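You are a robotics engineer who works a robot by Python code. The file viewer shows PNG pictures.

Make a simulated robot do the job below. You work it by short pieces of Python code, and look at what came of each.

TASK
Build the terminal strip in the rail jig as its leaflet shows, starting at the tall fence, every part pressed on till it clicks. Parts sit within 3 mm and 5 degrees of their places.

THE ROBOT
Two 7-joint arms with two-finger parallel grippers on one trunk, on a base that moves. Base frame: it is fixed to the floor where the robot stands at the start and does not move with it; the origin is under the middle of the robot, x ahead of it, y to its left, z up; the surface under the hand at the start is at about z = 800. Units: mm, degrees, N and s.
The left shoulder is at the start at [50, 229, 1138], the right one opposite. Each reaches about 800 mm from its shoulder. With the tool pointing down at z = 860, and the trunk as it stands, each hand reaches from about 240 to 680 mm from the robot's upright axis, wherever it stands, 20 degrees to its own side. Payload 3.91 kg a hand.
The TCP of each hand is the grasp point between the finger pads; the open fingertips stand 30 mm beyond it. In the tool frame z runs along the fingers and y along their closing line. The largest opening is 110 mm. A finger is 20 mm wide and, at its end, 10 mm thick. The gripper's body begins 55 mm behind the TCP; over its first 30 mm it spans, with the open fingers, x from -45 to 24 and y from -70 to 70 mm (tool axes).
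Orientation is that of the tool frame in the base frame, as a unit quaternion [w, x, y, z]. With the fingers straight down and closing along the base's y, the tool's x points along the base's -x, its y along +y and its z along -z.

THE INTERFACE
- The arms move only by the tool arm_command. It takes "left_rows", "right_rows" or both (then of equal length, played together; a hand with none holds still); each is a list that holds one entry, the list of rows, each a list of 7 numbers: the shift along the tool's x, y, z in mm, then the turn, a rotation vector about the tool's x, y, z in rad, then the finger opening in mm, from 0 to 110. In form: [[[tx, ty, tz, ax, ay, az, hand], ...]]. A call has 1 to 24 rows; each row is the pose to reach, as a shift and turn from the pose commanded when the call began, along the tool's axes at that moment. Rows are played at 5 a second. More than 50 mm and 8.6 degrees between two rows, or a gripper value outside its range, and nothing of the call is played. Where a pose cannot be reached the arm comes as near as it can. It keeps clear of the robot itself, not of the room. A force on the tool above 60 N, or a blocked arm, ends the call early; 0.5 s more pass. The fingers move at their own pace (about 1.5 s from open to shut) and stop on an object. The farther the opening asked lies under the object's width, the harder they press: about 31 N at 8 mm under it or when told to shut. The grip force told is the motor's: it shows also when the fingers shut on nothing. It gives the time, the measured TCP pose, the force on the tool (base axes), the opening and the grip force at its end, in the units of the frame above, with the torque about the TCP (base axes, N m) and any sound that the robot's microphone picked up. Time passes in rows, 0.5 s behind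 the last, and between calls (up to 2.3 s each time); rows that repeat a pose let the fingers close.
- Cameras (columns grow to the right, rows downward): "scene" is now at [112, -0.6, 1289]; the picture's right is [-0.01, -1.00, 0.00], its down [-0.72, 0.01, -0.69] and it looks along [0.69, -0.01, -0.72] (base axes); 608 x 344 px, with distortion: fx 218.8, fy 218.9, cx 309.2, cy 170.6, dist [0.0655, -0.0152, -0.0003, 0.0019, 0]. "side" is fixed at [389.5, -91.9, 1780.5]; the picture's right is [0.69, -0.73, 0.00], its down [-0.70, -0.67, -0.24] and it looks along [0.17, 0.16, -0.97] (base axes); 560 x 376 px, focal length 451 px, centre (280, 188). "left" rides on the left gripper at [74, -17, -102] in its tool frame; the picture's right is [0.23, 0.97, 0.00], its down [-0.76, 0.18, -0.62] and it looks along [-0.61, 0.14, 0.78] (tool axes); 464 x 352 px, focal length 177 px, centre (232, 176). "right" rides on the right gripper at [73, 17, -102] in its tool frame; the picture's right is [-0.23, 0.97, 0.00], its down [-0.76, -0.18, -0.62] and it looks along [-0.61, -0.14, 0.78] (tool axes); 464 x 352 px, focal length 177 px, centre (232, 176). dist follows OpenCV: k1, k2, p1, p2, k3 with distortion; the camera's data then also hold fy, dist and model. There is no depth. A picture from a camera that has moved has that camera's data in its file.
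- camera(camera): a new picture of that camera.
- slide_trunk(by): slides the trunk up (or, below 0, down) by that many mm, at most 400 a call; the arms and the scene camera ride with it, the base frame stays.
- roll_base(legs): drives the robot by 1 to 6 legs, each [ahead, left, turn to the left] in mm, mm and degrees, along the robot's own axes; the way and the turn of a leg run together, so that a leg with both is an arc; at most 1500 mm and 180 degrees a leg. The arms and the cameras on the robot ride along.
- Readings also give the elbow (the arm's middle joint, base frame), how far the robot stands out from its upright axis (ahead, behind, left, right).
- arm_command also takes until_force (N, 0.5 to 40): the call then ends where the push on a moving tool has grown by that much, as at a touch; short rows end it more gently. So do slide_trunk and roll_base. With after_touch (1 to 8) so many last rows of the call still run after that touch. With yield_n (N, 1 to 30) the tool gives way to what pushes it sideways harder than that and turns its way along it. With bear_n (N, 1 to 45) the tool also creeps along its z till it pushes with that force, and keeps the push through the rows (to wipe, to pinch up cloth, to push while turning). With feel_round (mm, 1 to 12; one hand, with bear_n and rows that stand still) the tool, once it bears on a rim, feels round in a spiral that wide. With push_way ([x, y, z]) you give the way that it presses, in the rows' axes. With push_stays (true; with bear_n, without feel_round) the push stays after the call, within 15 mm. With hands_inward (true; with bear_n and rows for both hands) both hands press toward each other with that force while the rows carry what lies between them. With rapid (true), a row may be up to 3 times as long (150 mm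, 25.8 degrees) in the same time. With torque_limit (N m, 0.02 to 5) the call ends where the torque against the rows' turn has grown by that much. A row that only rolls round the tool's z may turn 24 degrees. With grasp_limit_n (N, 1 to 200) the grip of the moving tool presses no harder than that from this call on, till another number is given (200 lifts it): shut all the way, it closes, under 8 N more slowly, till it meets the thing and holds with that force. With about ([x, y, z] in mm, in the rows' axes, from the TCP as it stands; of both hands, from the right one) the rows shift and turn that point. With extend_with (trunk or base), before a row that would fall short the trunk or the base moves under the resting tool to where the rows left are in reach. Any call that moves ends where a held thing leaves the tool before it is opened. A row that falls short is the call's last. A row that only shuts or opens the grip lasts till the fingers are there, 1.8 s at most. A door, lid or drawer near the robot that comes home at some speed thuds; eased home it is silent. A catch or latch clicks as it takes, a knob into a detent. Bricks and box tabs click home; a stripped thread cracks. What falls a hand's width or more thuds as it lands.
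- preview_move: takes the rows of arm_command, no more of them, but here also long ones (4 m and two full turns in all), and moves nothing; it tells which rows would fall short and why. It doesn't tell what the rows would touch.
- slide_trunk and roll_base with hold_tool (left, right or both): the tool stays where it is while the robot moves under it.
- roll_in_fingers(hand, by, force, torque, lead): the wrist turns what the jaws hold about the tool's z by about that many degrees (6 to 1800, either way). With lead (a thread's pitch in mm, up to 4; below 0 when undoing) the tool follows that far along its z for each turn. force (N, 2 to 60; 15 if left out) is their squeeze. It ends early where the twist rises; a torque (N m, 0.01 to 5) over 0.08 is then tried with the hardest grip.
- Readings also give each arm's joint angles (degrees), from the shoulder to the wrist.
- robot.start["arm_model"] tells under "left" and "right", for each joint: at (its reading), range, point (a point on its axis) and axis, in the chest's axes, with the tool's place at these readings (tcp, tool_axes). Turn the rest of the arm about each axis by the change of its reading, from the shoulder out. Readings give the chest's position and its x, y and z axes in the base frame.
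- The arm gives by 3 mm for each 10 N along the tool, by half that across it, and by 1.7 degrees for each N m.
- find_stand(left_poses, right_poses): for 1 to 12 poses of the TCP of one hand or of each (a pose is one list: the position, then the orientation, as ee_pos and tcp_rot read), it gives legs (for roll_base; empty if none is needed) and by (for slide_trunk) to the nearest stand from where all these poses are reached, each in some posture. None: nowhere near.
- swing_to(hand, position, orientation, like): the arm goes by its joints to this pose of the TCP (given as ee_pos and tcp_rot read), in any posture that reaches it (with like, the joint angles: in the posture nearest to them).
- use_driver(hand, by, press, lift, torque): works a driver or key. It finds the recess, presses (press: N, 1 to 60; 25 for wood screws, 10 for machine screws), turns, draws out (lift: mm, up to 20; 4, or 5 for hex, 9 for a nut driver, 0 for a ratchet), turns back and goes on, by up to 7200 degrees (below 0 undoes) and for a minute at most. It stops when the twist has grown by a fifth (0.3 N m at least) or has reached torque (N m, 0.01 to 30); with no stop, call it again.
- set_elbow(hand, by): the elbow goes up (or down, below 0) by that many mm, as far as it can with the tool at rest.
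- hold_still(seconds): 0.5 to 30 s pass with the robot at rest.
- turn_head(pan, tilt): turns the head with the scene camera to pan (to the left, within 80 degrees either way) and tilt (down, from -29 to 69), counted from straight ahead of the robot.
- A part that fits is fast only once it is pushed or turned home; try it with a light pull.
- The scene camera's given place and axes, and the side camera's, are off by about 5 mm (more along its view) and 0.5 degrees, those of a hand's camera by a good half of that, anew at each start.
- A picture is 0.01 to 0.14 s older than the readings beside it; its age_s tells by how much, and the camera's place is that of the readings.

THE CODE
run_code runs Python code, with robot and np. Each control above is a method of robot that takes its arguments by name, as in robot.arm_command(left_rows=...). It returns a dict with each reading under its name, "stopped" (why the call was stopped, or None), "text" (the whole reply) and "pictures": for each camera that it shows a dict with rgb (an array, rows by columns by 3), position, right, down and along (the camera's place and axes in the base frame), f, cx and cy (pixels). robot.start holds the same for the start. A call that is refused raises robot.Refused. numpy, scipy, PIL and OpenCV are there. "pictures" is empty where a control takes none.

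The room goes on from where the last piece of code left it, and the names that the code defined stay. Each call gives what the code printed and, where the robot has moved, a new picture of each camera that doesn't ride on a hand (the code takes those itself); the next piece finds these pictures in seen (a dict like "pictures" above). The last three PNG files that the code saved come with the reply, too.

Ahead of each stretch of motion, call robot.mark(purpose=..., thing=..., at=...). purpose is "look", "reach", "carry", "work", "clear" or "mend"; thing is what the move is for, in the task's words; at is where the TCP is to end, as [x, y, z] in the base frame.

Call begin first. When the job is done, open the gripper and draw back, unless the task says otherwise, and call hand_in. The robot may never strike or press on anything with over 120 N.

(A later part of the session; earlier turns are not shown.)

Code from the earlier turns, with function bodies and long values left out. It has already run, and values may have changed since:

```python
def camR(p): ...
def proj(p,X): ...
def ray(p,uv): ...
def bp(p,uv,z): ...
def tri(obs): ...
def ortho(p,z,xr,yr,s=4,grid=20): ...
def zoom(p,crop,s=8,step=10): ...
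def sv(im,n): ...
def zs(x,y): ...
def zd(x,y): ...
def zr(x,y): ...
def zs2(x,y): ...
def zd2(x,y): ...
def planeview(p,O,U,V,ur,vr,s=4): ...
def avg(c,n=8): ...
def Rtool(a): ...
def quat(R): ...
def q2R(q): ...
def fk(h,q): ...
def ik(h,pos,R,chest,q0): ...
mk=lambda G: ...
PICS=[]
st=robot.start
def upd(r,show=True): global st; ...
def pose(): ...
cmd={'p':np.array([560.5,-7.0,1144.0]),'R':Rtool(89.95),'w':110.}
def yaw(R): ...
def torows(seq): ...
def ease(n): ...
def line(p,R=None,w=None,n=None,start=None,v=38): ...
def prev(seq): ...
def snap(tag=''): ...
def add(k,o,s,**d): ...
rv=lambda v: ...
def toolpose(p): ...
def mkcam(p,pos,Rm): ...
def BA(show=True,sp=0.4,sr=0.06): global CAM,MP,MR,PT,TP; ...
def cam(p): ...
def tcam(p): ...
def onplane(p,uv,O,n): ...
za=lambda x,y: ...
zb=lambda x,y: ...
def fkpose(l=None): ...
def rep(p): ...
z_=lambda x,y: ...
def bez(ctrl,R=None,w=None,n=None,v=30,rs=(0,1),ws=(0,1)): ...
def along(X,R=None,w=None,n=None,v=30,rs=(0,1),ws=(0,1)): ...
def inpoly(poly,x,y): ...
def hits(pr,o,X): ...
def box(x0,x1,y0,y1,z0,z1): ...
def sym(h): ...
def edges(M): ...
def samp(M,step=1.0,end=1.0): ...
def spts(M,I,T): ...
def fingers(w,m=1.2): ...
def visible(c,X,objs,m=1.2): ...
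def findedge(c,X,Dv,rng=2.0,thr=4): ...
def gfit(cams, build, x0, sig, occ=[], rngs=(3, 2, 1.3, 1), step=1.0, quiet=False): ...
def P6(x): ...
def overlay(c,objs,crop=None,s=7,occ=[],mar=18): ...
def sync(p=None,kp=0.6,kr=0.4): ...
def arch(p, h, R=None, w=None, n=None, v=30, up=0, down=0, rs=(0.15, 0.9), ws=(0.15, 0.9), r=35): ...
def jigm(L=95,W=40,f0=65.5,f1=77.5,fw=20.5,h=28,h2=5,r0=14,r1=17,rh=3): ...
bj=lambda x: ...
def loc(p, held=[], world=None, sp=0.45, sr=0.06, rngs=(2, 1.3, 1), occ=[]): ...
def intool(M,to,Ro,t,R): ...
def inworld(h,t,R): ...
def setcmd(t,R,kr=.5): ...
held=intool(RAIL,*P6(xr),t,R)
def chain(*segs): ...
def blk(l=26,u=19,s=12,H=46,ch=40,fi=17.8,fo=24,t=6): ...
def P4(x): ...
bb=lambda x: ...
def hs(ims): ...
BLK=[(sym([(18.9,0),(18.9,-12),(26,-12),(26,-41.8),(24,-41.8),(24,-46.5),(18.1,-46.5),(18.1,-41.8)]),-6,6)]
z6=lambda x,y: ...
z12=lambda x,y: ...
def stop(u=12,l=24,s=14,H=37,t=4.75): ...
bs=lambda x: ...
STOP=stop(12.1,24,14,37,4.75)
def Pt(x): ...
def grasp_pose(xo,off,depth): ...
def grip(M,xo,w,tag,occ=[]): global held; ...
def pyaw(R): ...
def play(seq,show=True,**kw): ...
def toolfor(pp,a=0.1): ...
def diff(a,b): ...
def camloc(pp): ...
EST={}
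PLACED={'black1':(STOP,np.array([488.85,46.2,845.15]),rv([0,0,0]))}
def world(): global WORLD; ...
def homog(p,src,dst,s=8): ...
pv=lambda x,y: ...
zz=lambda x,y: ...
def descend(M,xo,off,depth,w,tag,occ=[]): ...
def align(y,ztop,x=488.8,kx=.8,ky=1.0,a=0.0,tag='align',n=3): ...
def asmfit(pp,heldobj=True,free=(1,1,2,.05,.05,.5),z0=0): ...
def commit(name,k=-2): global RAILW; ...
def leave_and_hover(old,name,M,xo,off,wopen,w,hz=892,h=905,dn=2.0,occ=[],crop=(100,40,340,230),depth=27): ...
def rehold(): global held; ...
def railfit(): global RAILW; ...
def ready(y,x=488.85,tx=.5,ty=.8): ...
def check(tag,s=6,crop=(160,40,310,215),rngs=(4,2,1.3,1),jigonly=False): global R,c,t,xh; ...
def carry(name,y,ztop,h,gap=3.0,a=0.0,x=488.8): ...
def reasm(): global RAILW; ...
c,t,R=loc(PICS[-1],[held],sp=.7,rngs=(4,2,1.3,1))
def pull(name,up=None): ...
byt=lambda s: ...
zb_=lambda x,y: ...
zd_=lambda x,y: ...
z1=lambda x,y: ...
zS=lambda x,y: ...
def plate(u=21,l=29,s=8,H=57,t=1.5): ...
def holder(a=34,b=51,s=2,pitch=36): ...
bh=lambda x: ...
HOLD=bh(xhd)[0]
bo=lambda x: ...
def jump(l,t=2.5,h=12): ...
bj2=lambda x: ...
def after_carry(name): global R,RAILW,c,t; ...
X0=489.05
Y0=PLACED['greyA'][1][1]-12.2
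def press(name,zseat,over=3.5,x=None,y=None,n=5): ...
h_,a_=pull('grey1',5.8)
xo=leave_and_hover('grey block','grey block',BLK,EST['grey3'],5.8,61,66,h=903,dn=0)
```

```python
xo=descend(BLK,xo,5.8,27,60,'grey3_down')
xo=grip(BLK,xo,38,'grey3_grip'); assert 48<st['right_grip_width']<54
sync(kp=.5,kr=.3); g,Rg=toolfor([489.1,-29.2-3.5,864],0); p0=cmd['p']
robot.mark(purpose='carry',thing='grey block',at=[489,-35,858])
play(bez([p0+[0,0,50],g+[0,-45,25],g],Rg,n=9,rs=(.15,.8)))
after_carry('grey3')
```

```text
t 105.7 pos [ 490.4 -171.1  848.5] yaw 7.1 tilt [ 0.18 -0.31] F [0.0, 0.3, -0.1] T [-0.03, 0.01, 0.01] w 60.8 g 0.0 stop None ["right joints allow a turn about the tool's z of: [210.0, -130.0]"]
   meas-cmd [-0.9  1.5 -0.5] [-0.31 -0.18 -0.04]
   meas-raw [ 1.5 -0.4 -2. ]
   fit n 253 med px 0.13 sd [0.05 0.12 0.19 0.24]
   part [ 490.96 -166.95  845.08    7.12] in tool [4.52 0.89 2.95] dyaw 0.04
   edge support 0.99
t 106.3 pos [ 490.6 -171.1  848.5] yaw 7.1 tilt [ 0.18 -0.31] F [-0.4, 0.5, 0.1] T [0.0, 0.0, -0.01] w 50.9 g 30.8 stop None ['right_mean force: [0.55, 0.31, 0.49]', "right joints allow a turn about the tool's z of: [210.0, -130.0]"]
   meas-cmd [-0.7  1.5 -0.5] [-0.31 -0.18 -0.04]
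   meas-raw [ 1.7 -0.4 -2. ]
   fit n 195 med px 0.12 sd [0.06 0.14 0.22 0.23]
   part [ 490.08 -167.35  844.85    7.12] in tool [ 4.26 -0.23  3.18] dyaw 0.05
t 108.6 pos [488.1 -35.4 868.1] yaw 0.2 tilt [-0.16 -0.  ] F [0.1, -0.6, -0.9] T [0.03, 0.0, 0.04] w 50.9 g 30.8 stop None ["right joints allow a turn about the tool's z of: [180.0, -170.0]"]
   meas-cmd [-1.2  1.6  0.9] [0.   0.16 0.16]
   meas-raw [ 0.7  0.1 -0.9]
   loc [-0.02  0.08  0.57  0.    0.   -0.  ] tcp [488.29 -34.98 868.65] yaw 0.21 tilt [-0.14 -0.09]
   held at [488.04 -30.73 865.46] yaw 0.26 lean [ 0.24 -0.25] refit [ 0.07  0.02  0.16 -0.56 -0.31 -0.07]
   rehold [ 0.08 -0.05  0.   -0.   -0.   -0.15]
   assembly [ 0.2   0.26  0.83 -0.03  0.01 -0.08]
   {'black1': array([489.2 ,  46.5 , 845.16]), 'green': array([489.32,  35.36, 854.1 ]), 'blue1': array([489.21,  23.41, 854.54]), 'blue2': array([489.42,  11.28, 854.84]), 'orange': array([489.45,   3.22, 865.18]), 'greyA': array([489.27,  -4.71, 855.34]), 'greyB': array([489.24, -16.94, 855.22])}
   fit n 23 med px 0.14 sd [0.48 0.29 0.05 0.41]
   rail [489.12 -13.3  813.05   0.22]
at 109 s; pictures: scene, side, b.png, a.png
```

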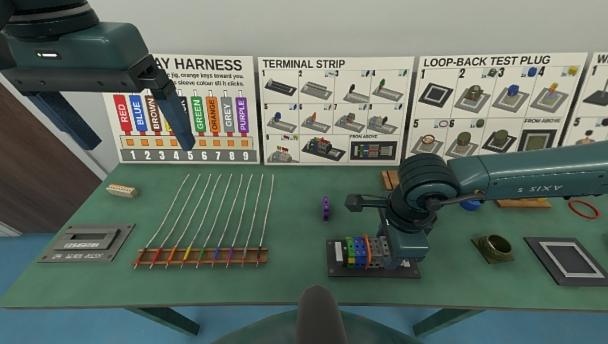

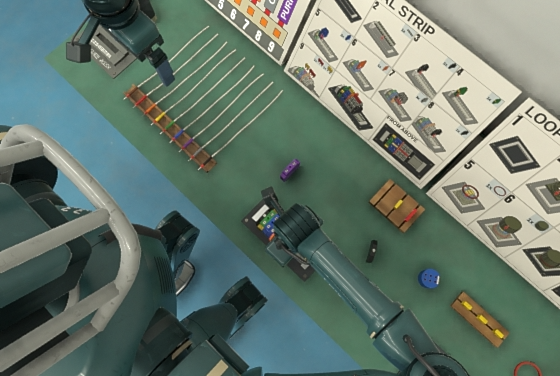

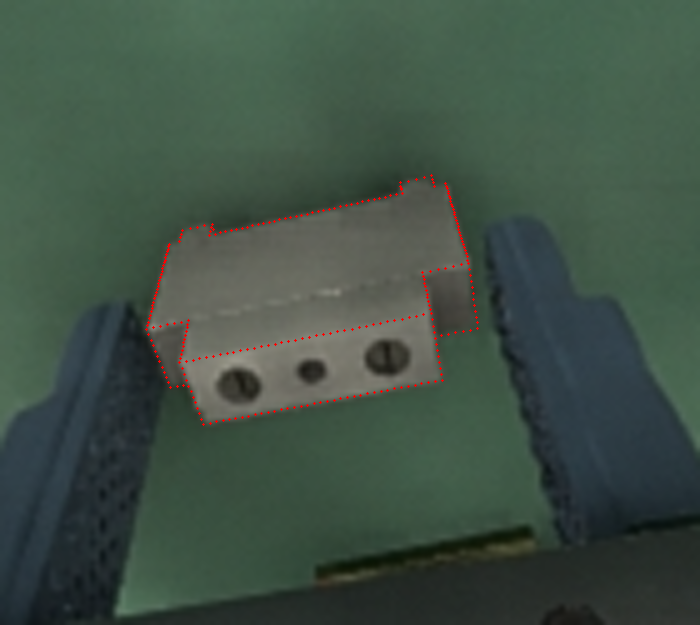

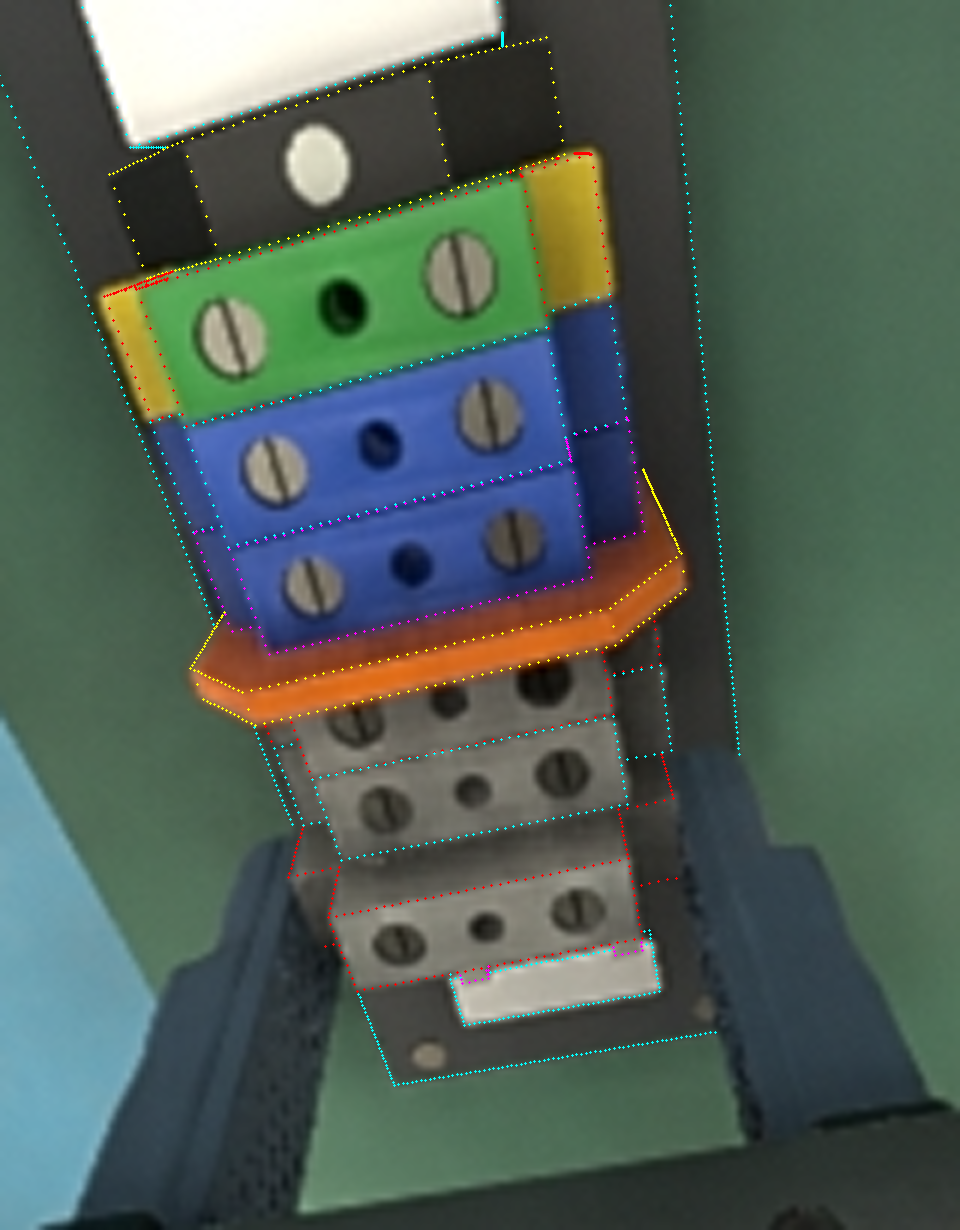

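```python
X0=489.25; Y0=PLACED['greyB'][1][1]-12.2; print(X0,Y0)
align(Y0-.2,861.8,x=X0,a=0,n=2); ready(Y0,X0,tx=1.0,ty=1.6)
press('grey block',855,over=3.4,x=X0,y=Y0-.2)
```

```text
489.25 -29.135415612466222
t 109.3 pos [489.2 -35.6 865.4] yaw -0.2 tilt [-0.08  0.08] F [0.5, 0.8, -0.9] T [0.0, 0.01, 0.01] w 50.9 g 30.9 stop None ["right joints allow a turn about the tool's z of: [180.0, -170.0]"]
   meas-cmd [-1.  -0.1  1.9] [ 0.04  0.15 -0.06]
   meas-raw [ 0.9 -1.5  0.1]
   loc [ 1.09  0.9   0.93 -0.01 -0.01 -0.01] tcp [489.77 -34.14 865.56] yaw -0.20 tilt [-0.1  -0.03]
   held at [489.63 -29.94 862.38] yaw -0.30 lean [ 0.19 -0.31] refit [-0.01  0.03 -0.02 -0.07  0.07 -0.07]
t 110.7 pos [489.5 -33.6 857.7] yaw -0.2 tilt [-0.   -0.16] F [-2.0, 1.2, 10.1] T [-0.17, 0.08, -0.04] w 50.9 g 30.7 stop None ["right joints allow a turn about the tool's z of: [180.0, -170.0]", 'heard: snap']
   meas-cmd [-0.5  1.4  5. ] [-0.21  0.07 -0.14]
   meas-raw [1.4 0.  3.2]
   loc [ 0.85 -0.19  0.67 -0.01 -0.01  0.01] tcp [489.35 -33.47 858.16] yaw -0.28 tilt [-0.01 -0.21]
   held at [489.22 -29.28 854.96] yaw -0.38 lean [ 0.1  -0.13] refit [-0.07 -0.38 -0.18  1.57  0.17 -0.01]
at 111 s; pictures: scene, side, a.png
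```

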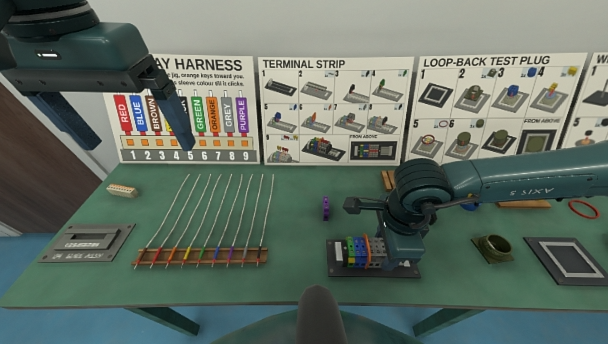

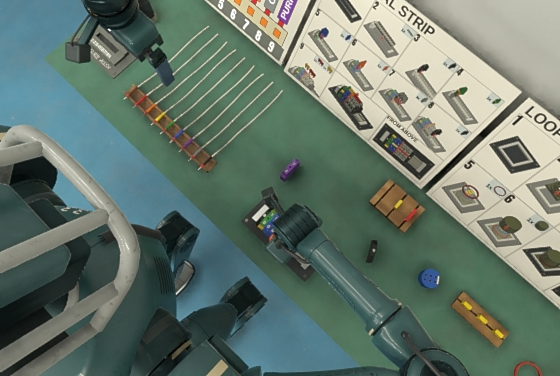

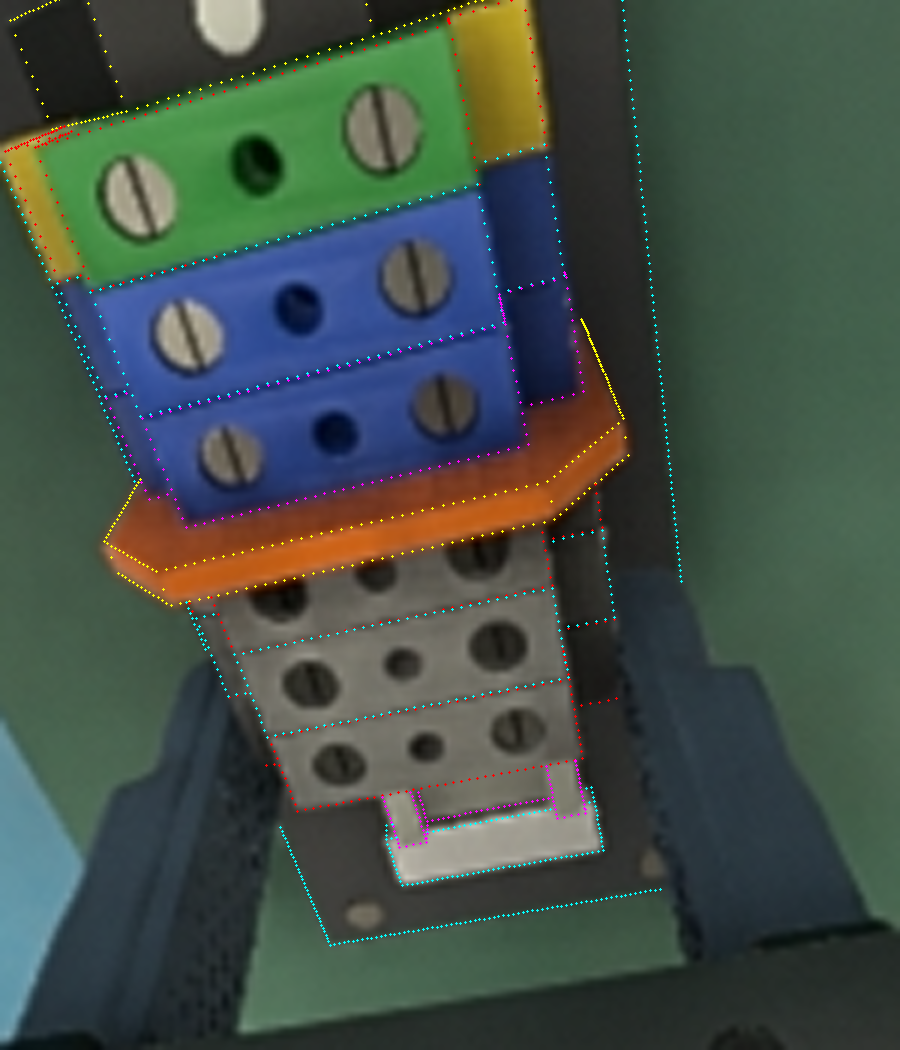

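```python
h_,a_=pull('grey3',6.5)
assert .15<h_<2.3 and a_>.5*h_
commit('greyC'); sync(kp=.4)
xo=leave_and_hover('grey block','black end stop',STOP,EST['black2'],7.0,61,62,h=903,hz=882,dn=h_+1.0)
```

```text
loc [ 0.89 -0.19  0.72 -0.   -0.01  0.  ] tcp [489.39 -33.48 858.2 ] yaw -0.29 tilt [-0.01 -0.21]
t 111.4 pos [489.9 -34.6 859.5] yaw -0.2 tilt [-0.16  0.16] F [-0.2, 2.5, -4.0] T [0.08, -0.01, 0.03] w 50.9 g 30.5 stop None ["right joints allow a turn about the tool's z of: [180.0, -170.0]"]
   meas-cmd [-0.1  0.4  0.3] [ 0.12  0.23 -0.14]
   meas-raw [ 1.8 -1.  -1.5]
   loc [ 0.28  0.45  0.48  0.   -0.   -0.  ] tcp [489.58 -33.83 860.05] yaw -0.24 tilt [-0.11  0.15]
   held at [489.44 -29.62 856.88] yaw -0.34 lean [ 0.2  -0.49] refit [-0.01 -0.25  0.02  1.51 -0.07 -0.03]
   hand rose 1.85 assembly [ 0.1   0.05  0.26 -0.02  0.01 -0.14] [ 0.25 -0.24  2.58 -0.02  0.01 -0.1 ]
{'black1': array([489.35,  46.52, 845.16]), 'green': array([489.44,  35.38, 854.1 ]), 'blue1': array([489.3 ,  23.43, 854.54]), 'blue2': array([489.48,  11.3 , 854.84]), 'orange': array([489.49,   3.24, 865.18]), 'greyA': array([489.29,  -4.69, 855.34]), 'greyB': array([489.23, -16.91, 855.22]), 'greyC': array([489.26, -29.29, 855.  ])}
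t 112.1 pos [490.6 -35.2 857.7] yaw -0.2 tilt [-0.24  0.08] F [-0.8, -0.1, -0.3] T [-0.04, 0.02, -0.01] w 61.1 g 0.0 stop None ["right joints allow a turn about the tool's z of: [180.0, -170.0]"]
   meas-cmd [ 0.9 -0.5  1.2] [-0.    0.24 -0.08]
   meas-raw [ 2.5 -1.6 -0.5]
t 114.5 pos [ 597.1 -176.1  883.4] yaw 25.8 tilt [-0.19  0.12] F [-0.4, -0.4, -0.9] T [-0.01, -0.01, -0.03] w 61.1 g 0.0 stop None ["right joints allow a turn about the tool's z of: [240.0, -100.0]"]
   meas-cmd [-0.  -1.2  1.4] [0.12 0.19 0.07]
   meas-raw [ 1.7 -2.3 -0.7]
   fit n 225 med px 0.12 sd [0.08 0.14 0.3  0.27]
   part [ 593.68 -169.01  836.16   26.55]
at 115 s; pictures: scene, side, b.png, a.png
```

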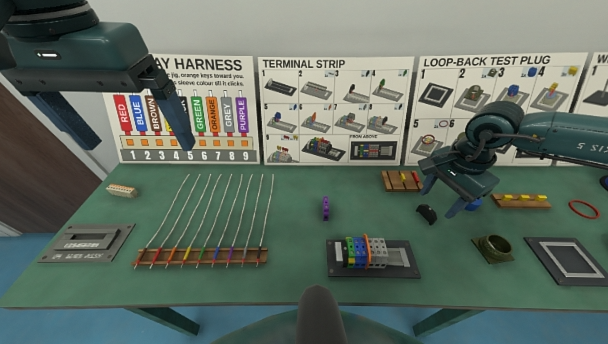

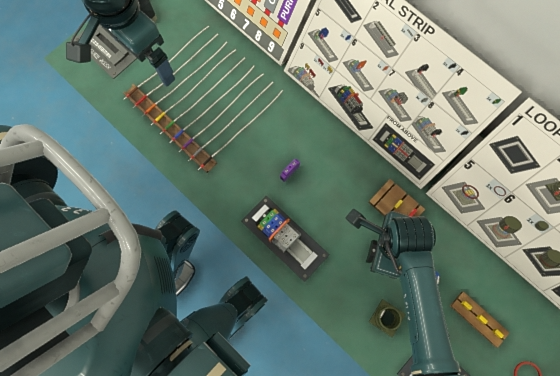

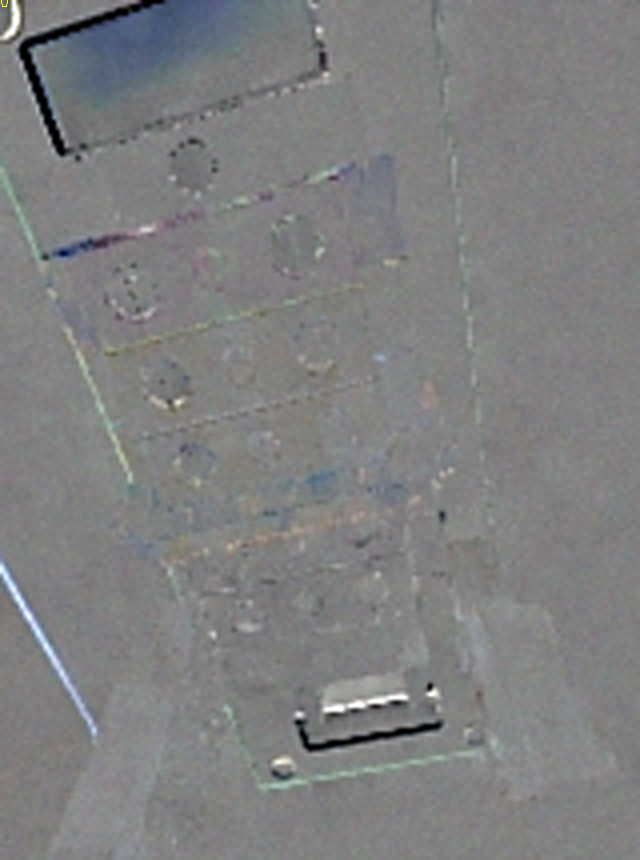

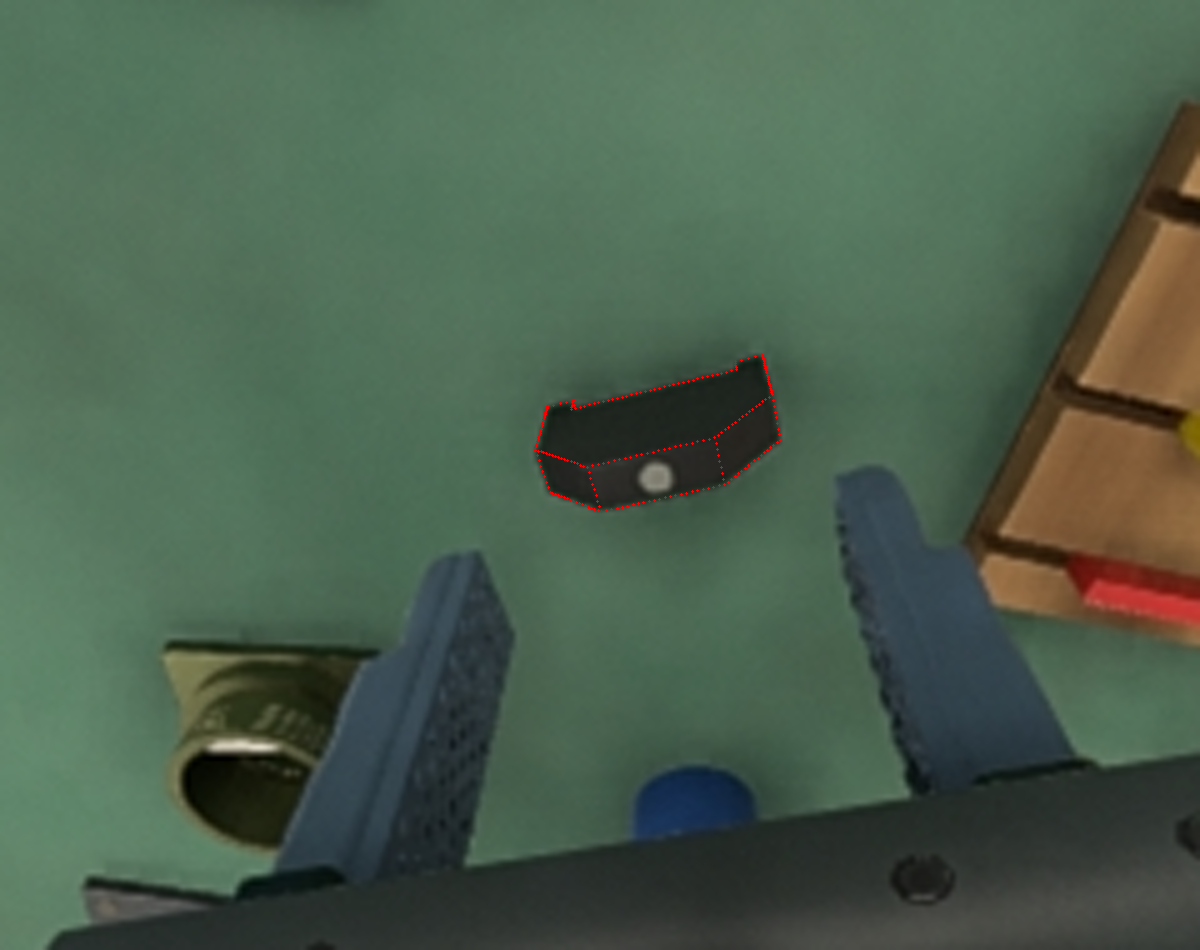

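```python
xo=descend(STOP,xo,7.4,28,56,'black2_down')
tt,RR=toolpose(PICS[-1]); assert 5.9<((xo[:3]-tt)@RR)[0]<8.4
xo=grip(STOP,xo,34,'black2_grip'); assert 44<st['right_grip_width']<49
sync(kp=.5,kr=.3); g,Rg=toolfor([489.4,-40.3-4,855],0); p0=cmd['p']
robot.mark(purpose='carry',thing='black end stop',at=[489.3,-47,848])
play(bez([p0+[0,0,55],g+[0,-60,25],g],Rg,n=10,rs=(.15,.8)))
after_carry('black2')
```

```text
t 116.0 pos [ 597.  -174.6  838. ] yaw 26.2 tilt [ 0.26 -0.02] F [0.3, 0.1, 0.5] T [0.0, 0.0, -0.02] w 54.9 g 0.0 stop None ["right joints allow a turn about the tool's z of: [240.0, -100.0]"]
   meas-cmd [ 0.   1.  -0.2] [-0.02 -0.26 -0.31]
   meas-raw [ 1.4 -0.6 -1.7]
   fit n 228 med px 0.11 sd [0.07 0.14 0.23 0.28]
   part [ 593.67 -168.91  836.07   26.69] in tool [6.63 0.24 2.37] dyaw 0.35
   edge support 0.89
t 116.8 pos [ 597.  -174.6  838.1] yaw 26.2 tilt [ 0.26 -0.02] F [0.4, 0.6, 1.0] T [0.03, 0.01, 0.03] w 46.8 g 30.7 stop None ['right_mean force: [-0.15, -0.06, 0.24]', "right joints allow a turn about the tool's z of: [240.0, -100.0]"]
   meas-cmd [ 0.   1.  -0.1] [-0.02 -0.26 -0.31]
   meas-raw [ 1.4 -0.6 -1.6]
   fit n 208 med px 0.13 sd [0.07 0.15 0.23 0.29]
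   part [ 593.46 -169.08  836.08   26.84] in tool [ 6.52 -0.05  2.5 ] dyaw 0.50
t 119.4 pos [489.9 -50.1 856.7] yaw 0.0 tilt [0. 0.] F [0.5, 0.2, 0.0] T [-0.05, 0.02, -0.04] w 46.8 g 31.6 stop None ["right joints allow a turn about the tool's z of: [180.0, -160.0]"]
   meas-cmd [ 0.5  0.7 -0.8] [-0. -0. -0.]
   meas-raw [ 1.5 -0.7 -1.7]
   loc [0.07 0.15 0.41 0.   0.   0.  ] tcp [489.49 -49.39 857.68] yaw 0.00 tilt [ 0.02 -0.1 ]
   held at [489.44 -42.87 855.17] yaw 0.51 lean [ 0.23 -0.03] refit [-0.1   0.43  0.31 -0.62  0.26 -0.6 ]
   rehold [-0.16  0.2   0.   -0.    0.   -0.45]
   assembly [-0.2  -0.33  0.49  0.06 -0.    0.03]
   {'black1': array([489.05,  46.15, 845.17]), 'green': array([489.15,  35.01, 854.1 ]), 'blue1': array([489.02,  23.06, 854.54]), 'blue2': array([489.22,  10.93, 854.84]), 'orange': array([489.24,   2.87, 865.19]), 'greyA': array([489.05,  -5.06, 855.34]), 'greyB': array([489.  , -17.28, 855.22]), 'greyC': array([489.05, -29.66, 855.01])}
   fit n 25 med px 0.23 sd [0.48 0.37 0.05 0.43]
   rail [488.87 -13.45 813.06   0.1 ]
at 119 s; pictures: scene, side, b.png, a.png
```

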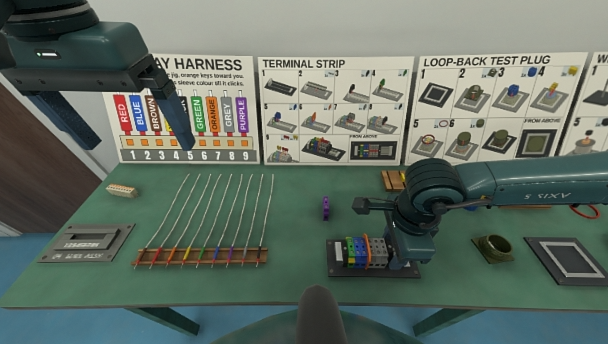

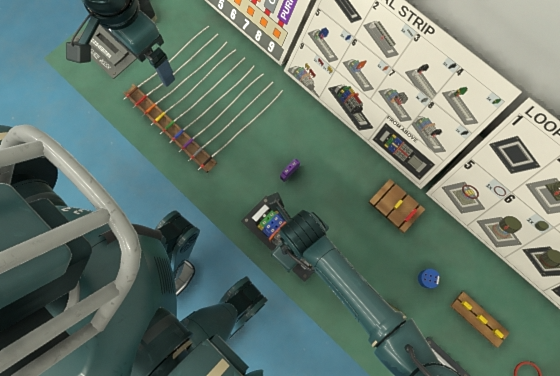

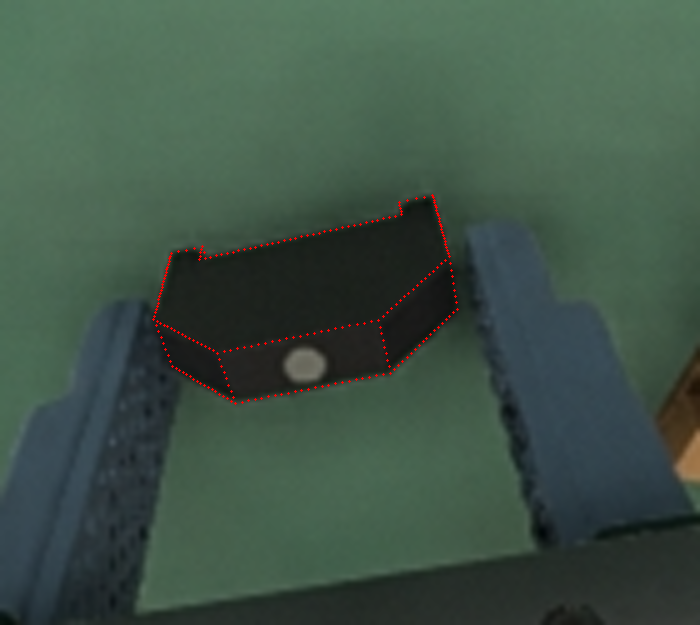

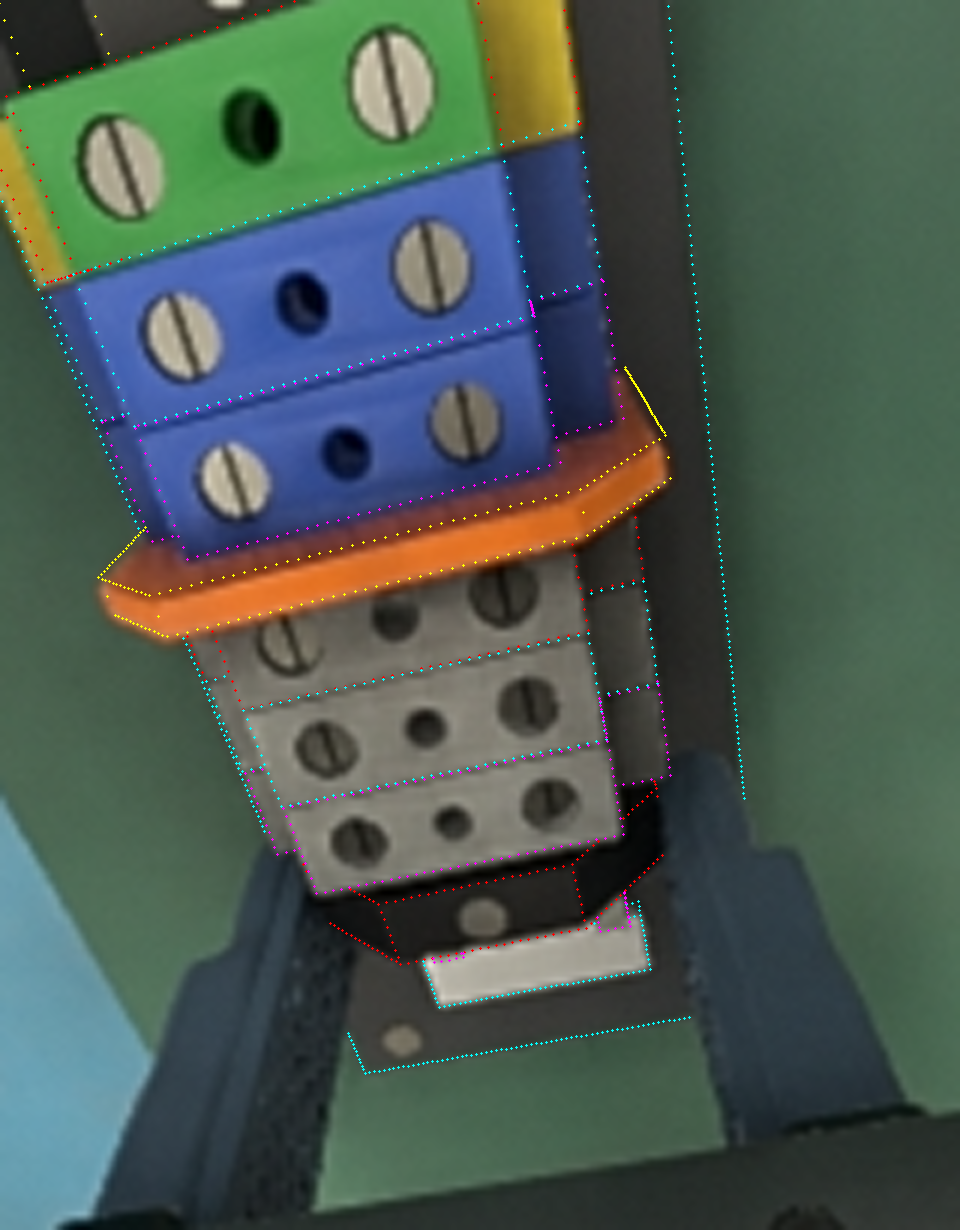

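```python
X0=489.05; Y0=PLACED['greyC'][1][1]-10.95; print(X0,Y0)
align(Y0-.2,852.2,x=X0,a=0,n=2); ready(Y0,X0,tx=1.0,ty=1.6)
press('black end stop',845.3,over=3.4,x=X0,y=Y0-.2)
```

```text
489.05 -40.61252729970943
t 120.0 pos [489.5 -48.6 856.1] yaw -0.2 tilt [-0.08 -0.08] F [-0.3, 0.6, -0.6] T [-0.03, -0.01, 0.0] w 46.8 g 30.9 stop None ["right joints allow a turn about the tool's z of: [180.0, -160.0]"]
   meas-cmd [0.2 0.4 1.6] [-0.13  0.07 -0.16]
   meas-raw [ 1.3 -1.   0.6]
   loc [ 0.4   0.02 -0.2  -0.01 -0.   -0.  ] tcp [489.58 -48.13 855.43] yaw -0.05 tilt [-0.04 -0.13]
   held at [489.38 -41.41 852.92] yaw 0.00 lean [0.28 0.01] refit [ 0.04  0.2   0.37 -0.39  0.04 -0.13]
t 121.4 pos [489.3 -47.9 848.4] yaw 0.0 tilt [ 0.24 -0.08] F [-1.6, -0.5, 11.5] T [0.05, 0.03, 0.01] w 46.8 g 30.9 stop None ["right joints allow a turn about the tool's z of: [180.0, -170.0]", 'heard: snap']
   meas-cmd [0.3 0.6 4.9] [-0.13 -0.25  0.  ]
   meas-raw [ 1.3 -0.8  4. ]
   loc [-0.61  0.27 -0.46 -0.01 -0.01  0.  ] tcp [489.13 -47.39 847.45] yaw 0.04 tilt [ 0.19 -0.06]
   held at [488.92 -40.66 844.94] yaw 0.10 lean [ 0.06 -0.07] refit [ 0.23  0.04  0.05 -0.32 -0.14 -0.04]
at 121 s; pictures: scene, side, a.png
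```

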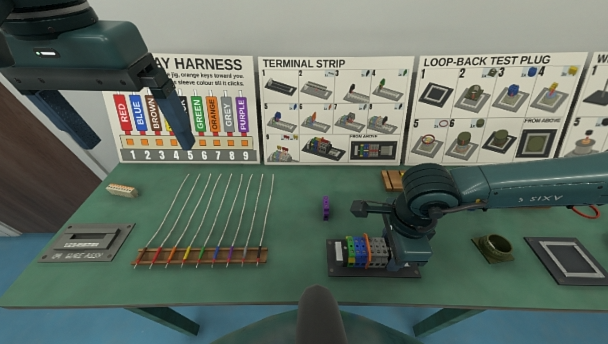

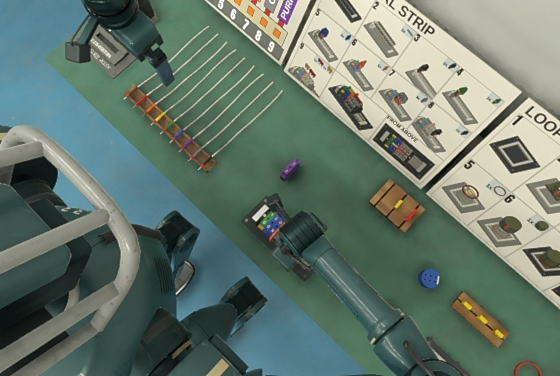

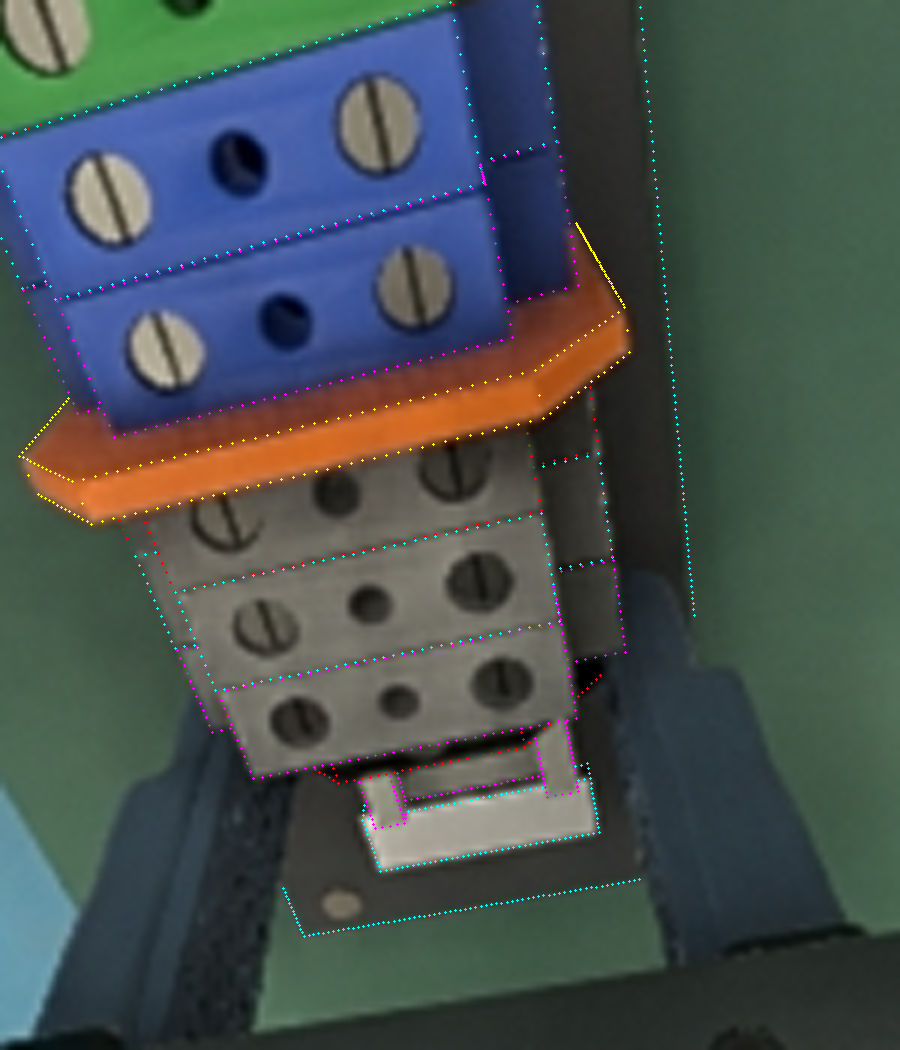

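```python
h_,a_=pull('black2',6.8)
assert .15<h_<2.4 and a_>.3*h_
commit('black2'); sync(kp=.4)
RED=jump(16.6,3.0,13); YEL=jump(10.6,3.0,13)
robot.mark(purpose='clear',thing='black end stop',at=[489,-47,900])
q=cmd['p']-[0,0,h_+1.0]; play([(q,cmd['R'],cmd['w']),(q,cmd['R'],58)])
robot.mark(purpose='reach',thing='red jumper',at=[709.3,-178.4,847.5])
p0=cmd['p']; seq=bez([p0+[0,-8,60],p0+[0,-30,75],[709.3,-178.4,930],[709.3,-178.4,872]],Rtool(90),22,rs=(.15,.95),ws=(.2,.9)); print(len(seq)); prev(seq)
print(np.array([np.r_[s[0],yaw(s[1]),s[2]] for s in seq]).round(0))
```

```text
loc [-0.2   0.36 -0.2   0.01  0.    0.  ] tcp [489.53 -47.3  847.71] yaw 0.04 tilt [ 0.18 -0.05]
t 122.1 pos [490.  -47.6 849.6] yaw 0.2 tilt [ 0.08 -0.08] F [0.9, 3.4, -3.5] T [0.03, 0.01, 0.0] w 46.8 g 31.4 stop None ["right joints allow a turn about the tool's z of: [180.0, -170.0]"]
   meas-cmd [ 1.   0.9 -0.7] [-0.13 -0.09  0.16]
   meas-raw [ 2.  -0.5 -1.6]
   loc [-0.06 -0.14  0.13 -0.   -0.   -0.  ] tcp [489.52 -47.13 849.49] yaw 0.10 tilt [ 0.02 -0.09]
   held at [489.3  -40.41 846.98] yaw 0.16 lean [ 0.23 -0.04] refit [ 0.03  0.18  0.2  -0.46 -0.37 -0.25]
   hand rose 1.78 assembly [ 0.52  0.07  0.57  0.04 -0.02  0.1 ] [ 0.43  0.29  2.15 -0.04 -0.02  0.19]
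{'black1': array([489.27,  46.03, 845.17]), 'green': array([489.42,  34.89, 854.1 ]), 'blue1': array([489.34,  22.94, 854.55]), 'blue2': array([489.59,  10.81, 854.84]), 'orange': array([489.64,   2.75, 865.19]), 'greyA': array([489.48,  -5.18, 855.34]), 'greyB': array([489.48, -17.41, 855.22]), 'greyC': array([489.59, -29.78, 855.01]), 'black2': array([489.33, -40.57, 845.21])}
t 122.8 pos [488.9 -48.7 848.5] yaw 0.0 tilt [ 0.08 -0.08] F [0.2, 0.3, 0.4] T [0.01, -0.01, -0.05] w 57.9 g 0.1 stop None ["right joints allow a turn about the tool's z of: [180.0, -170.0]"]
   meas-cmd [-0.4 -0.8  1.4] [-0.08 -0.08 -0.04]
   meas-raw [ 0.9 -1.6  0. ]
18
every row is in reach
[[ 489.  -49.  856.    0.   58.]
 [ 490.  -52.  867.    0.   58.]
 [ 493.  -56.  880.    0.   58.]
 [ 500.  -64.  892.    2.   58.]
 [ 513.  -74.  901.    8.   57.]
 [ 529.  -84.  907.   16.   53.]
 [ 546.  -95.  911.   23.   50.]
 [ 565. -106.  913.   31.   46.]
 [ 585. -117.  914.   39.   43.]
 [ 604. -127.  914.   47.   39.]
 [ 624. -137.  913.   55.   35.]
 [ 642. -146.  910.   63.   32.]
 [ 660. -155.  907.   70.   28.]
 [ 676. -163.  902.   77.   25.]
 [ 690. -169.  896.   83.   23.]
 [ 701. -174.  889.   88.   22.]
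 [ 708. -178.  880.   90.   22.]
 [ 709. -178.  872.   90.   22.]]
at 123 s; pictures: scene, side, a.png, b.png
```

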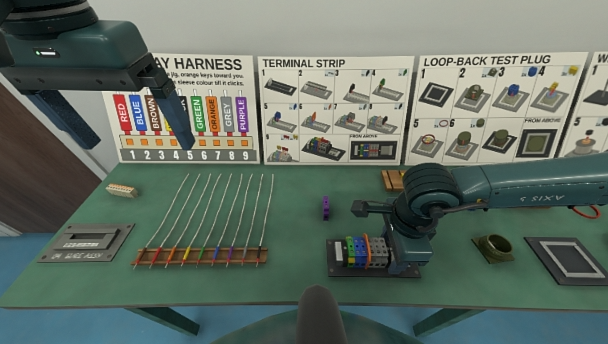

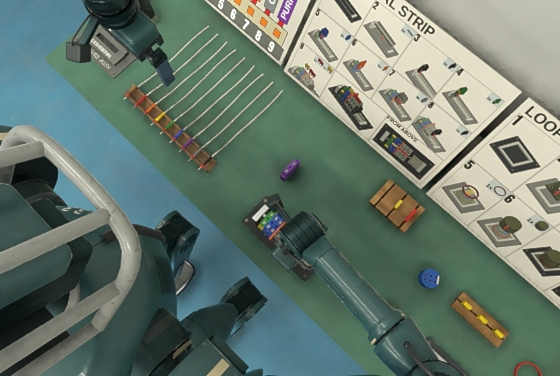

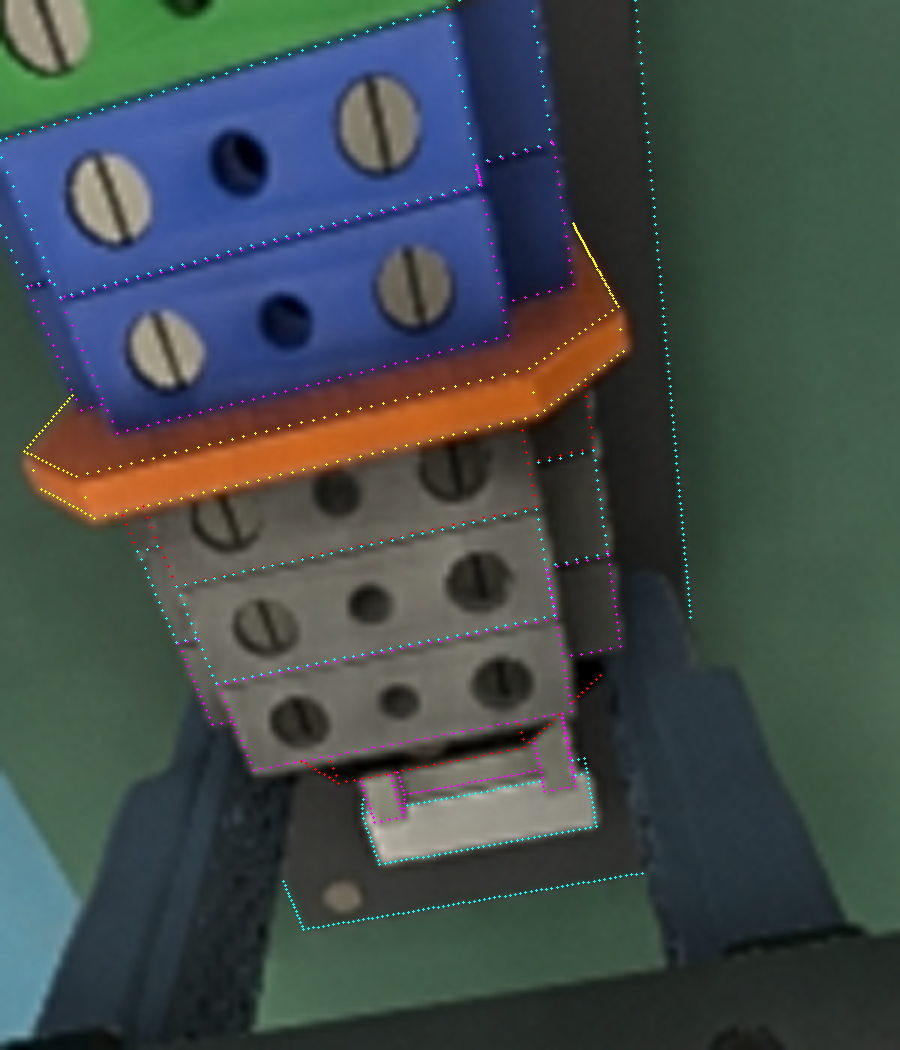

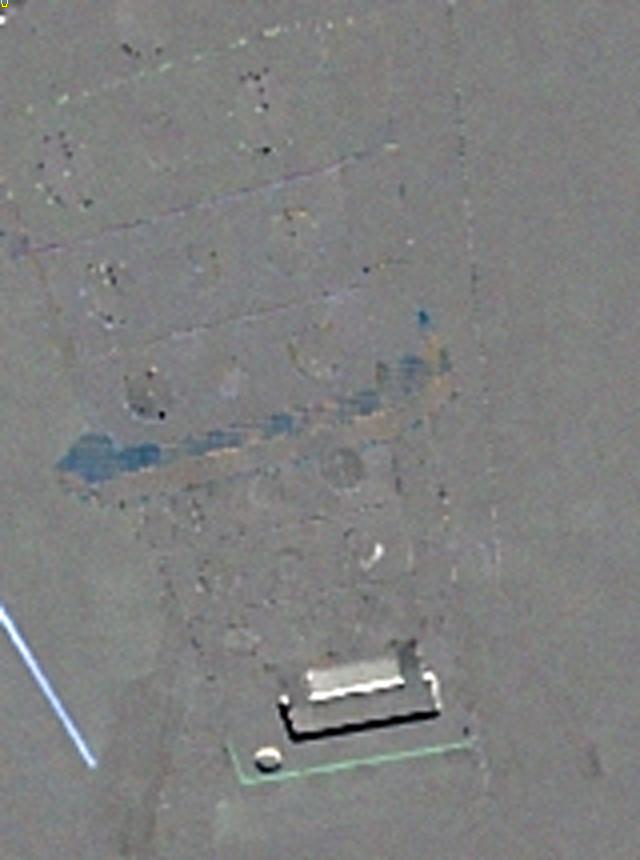

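```python
snap('released')
play(seq); p=snap('red_hover'); rep(p); c=cam(p)
YW=(YEL,np.array([709.1,-143.1,827.6]),np.eye(3))
xh2=gfit([c],lambda x:[(HOLD[0],*P4(x))],[*HOLD[1],0],[3,3,1,1],occ=[YW,(RED,np.array([709.3,-178.4,827.6]),np.eye(3))],step=2); print('holder',xh2.round(2)); H2=(HOLD[0],*P4(xh2))
xjp=gfit([c],bj2,[709,-143.1,827.6,0,709.3,-178.4,827.6,0,10.6,16.6,3,13],[3,2,1,2]*2+[1,1,1,1],occ=[H2],rngs=(3,2,1.3,1)); print(xjp.round(2))
sv(overlay(c,bj2(xjp)+[H2],crop=(190,80,310,205),s=9),'a.png'); sv(zoom(p,(190,80,310,205),9,1000),'b.png')
```

```text
t 127.0 pos [ 710.4 -178.9  872.5] yaw 90.0 tilt [-0.23  0.  ] F [0.0, -0.5, -0.4] T [0.04, -0.02, -0.03] w 22.5 g 0.1 stop None ["right joints allow a turn about the tool's z of: [320.0, -20.0]"]
   meas-cmd [ 1.1 -0.5  0.5] [0.   0.23 0.  ]
   meas-raw [ 2.6 -1.  -1.2]
   pic 78 est [ 710.55 -178.72  872.35] yaw 90.03 tilt [-0.17 -0.05] ee-est [-0.1 -0.2  0.2] fk [ 710.3 -178.6  873.4]
   fit n 405 med px 0.14 sd [0.07 0.05 0.16 0.07]
holder [ 710.42 -143.14  814.93    0.08]
   fit n 221 med px 0.19 sd [0.52 0.13 0.96 0.49 0.53 0.13 0.96 0.3  0.2  0.23 0.05 0.56]
[ 710.59 -142.84  827.6     0.58  710.51 -177.87  827.74    0.23   10.56
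   16.55    2.77   13.05]
at 127 s; pictures: scene, side, a.png, b.png
```

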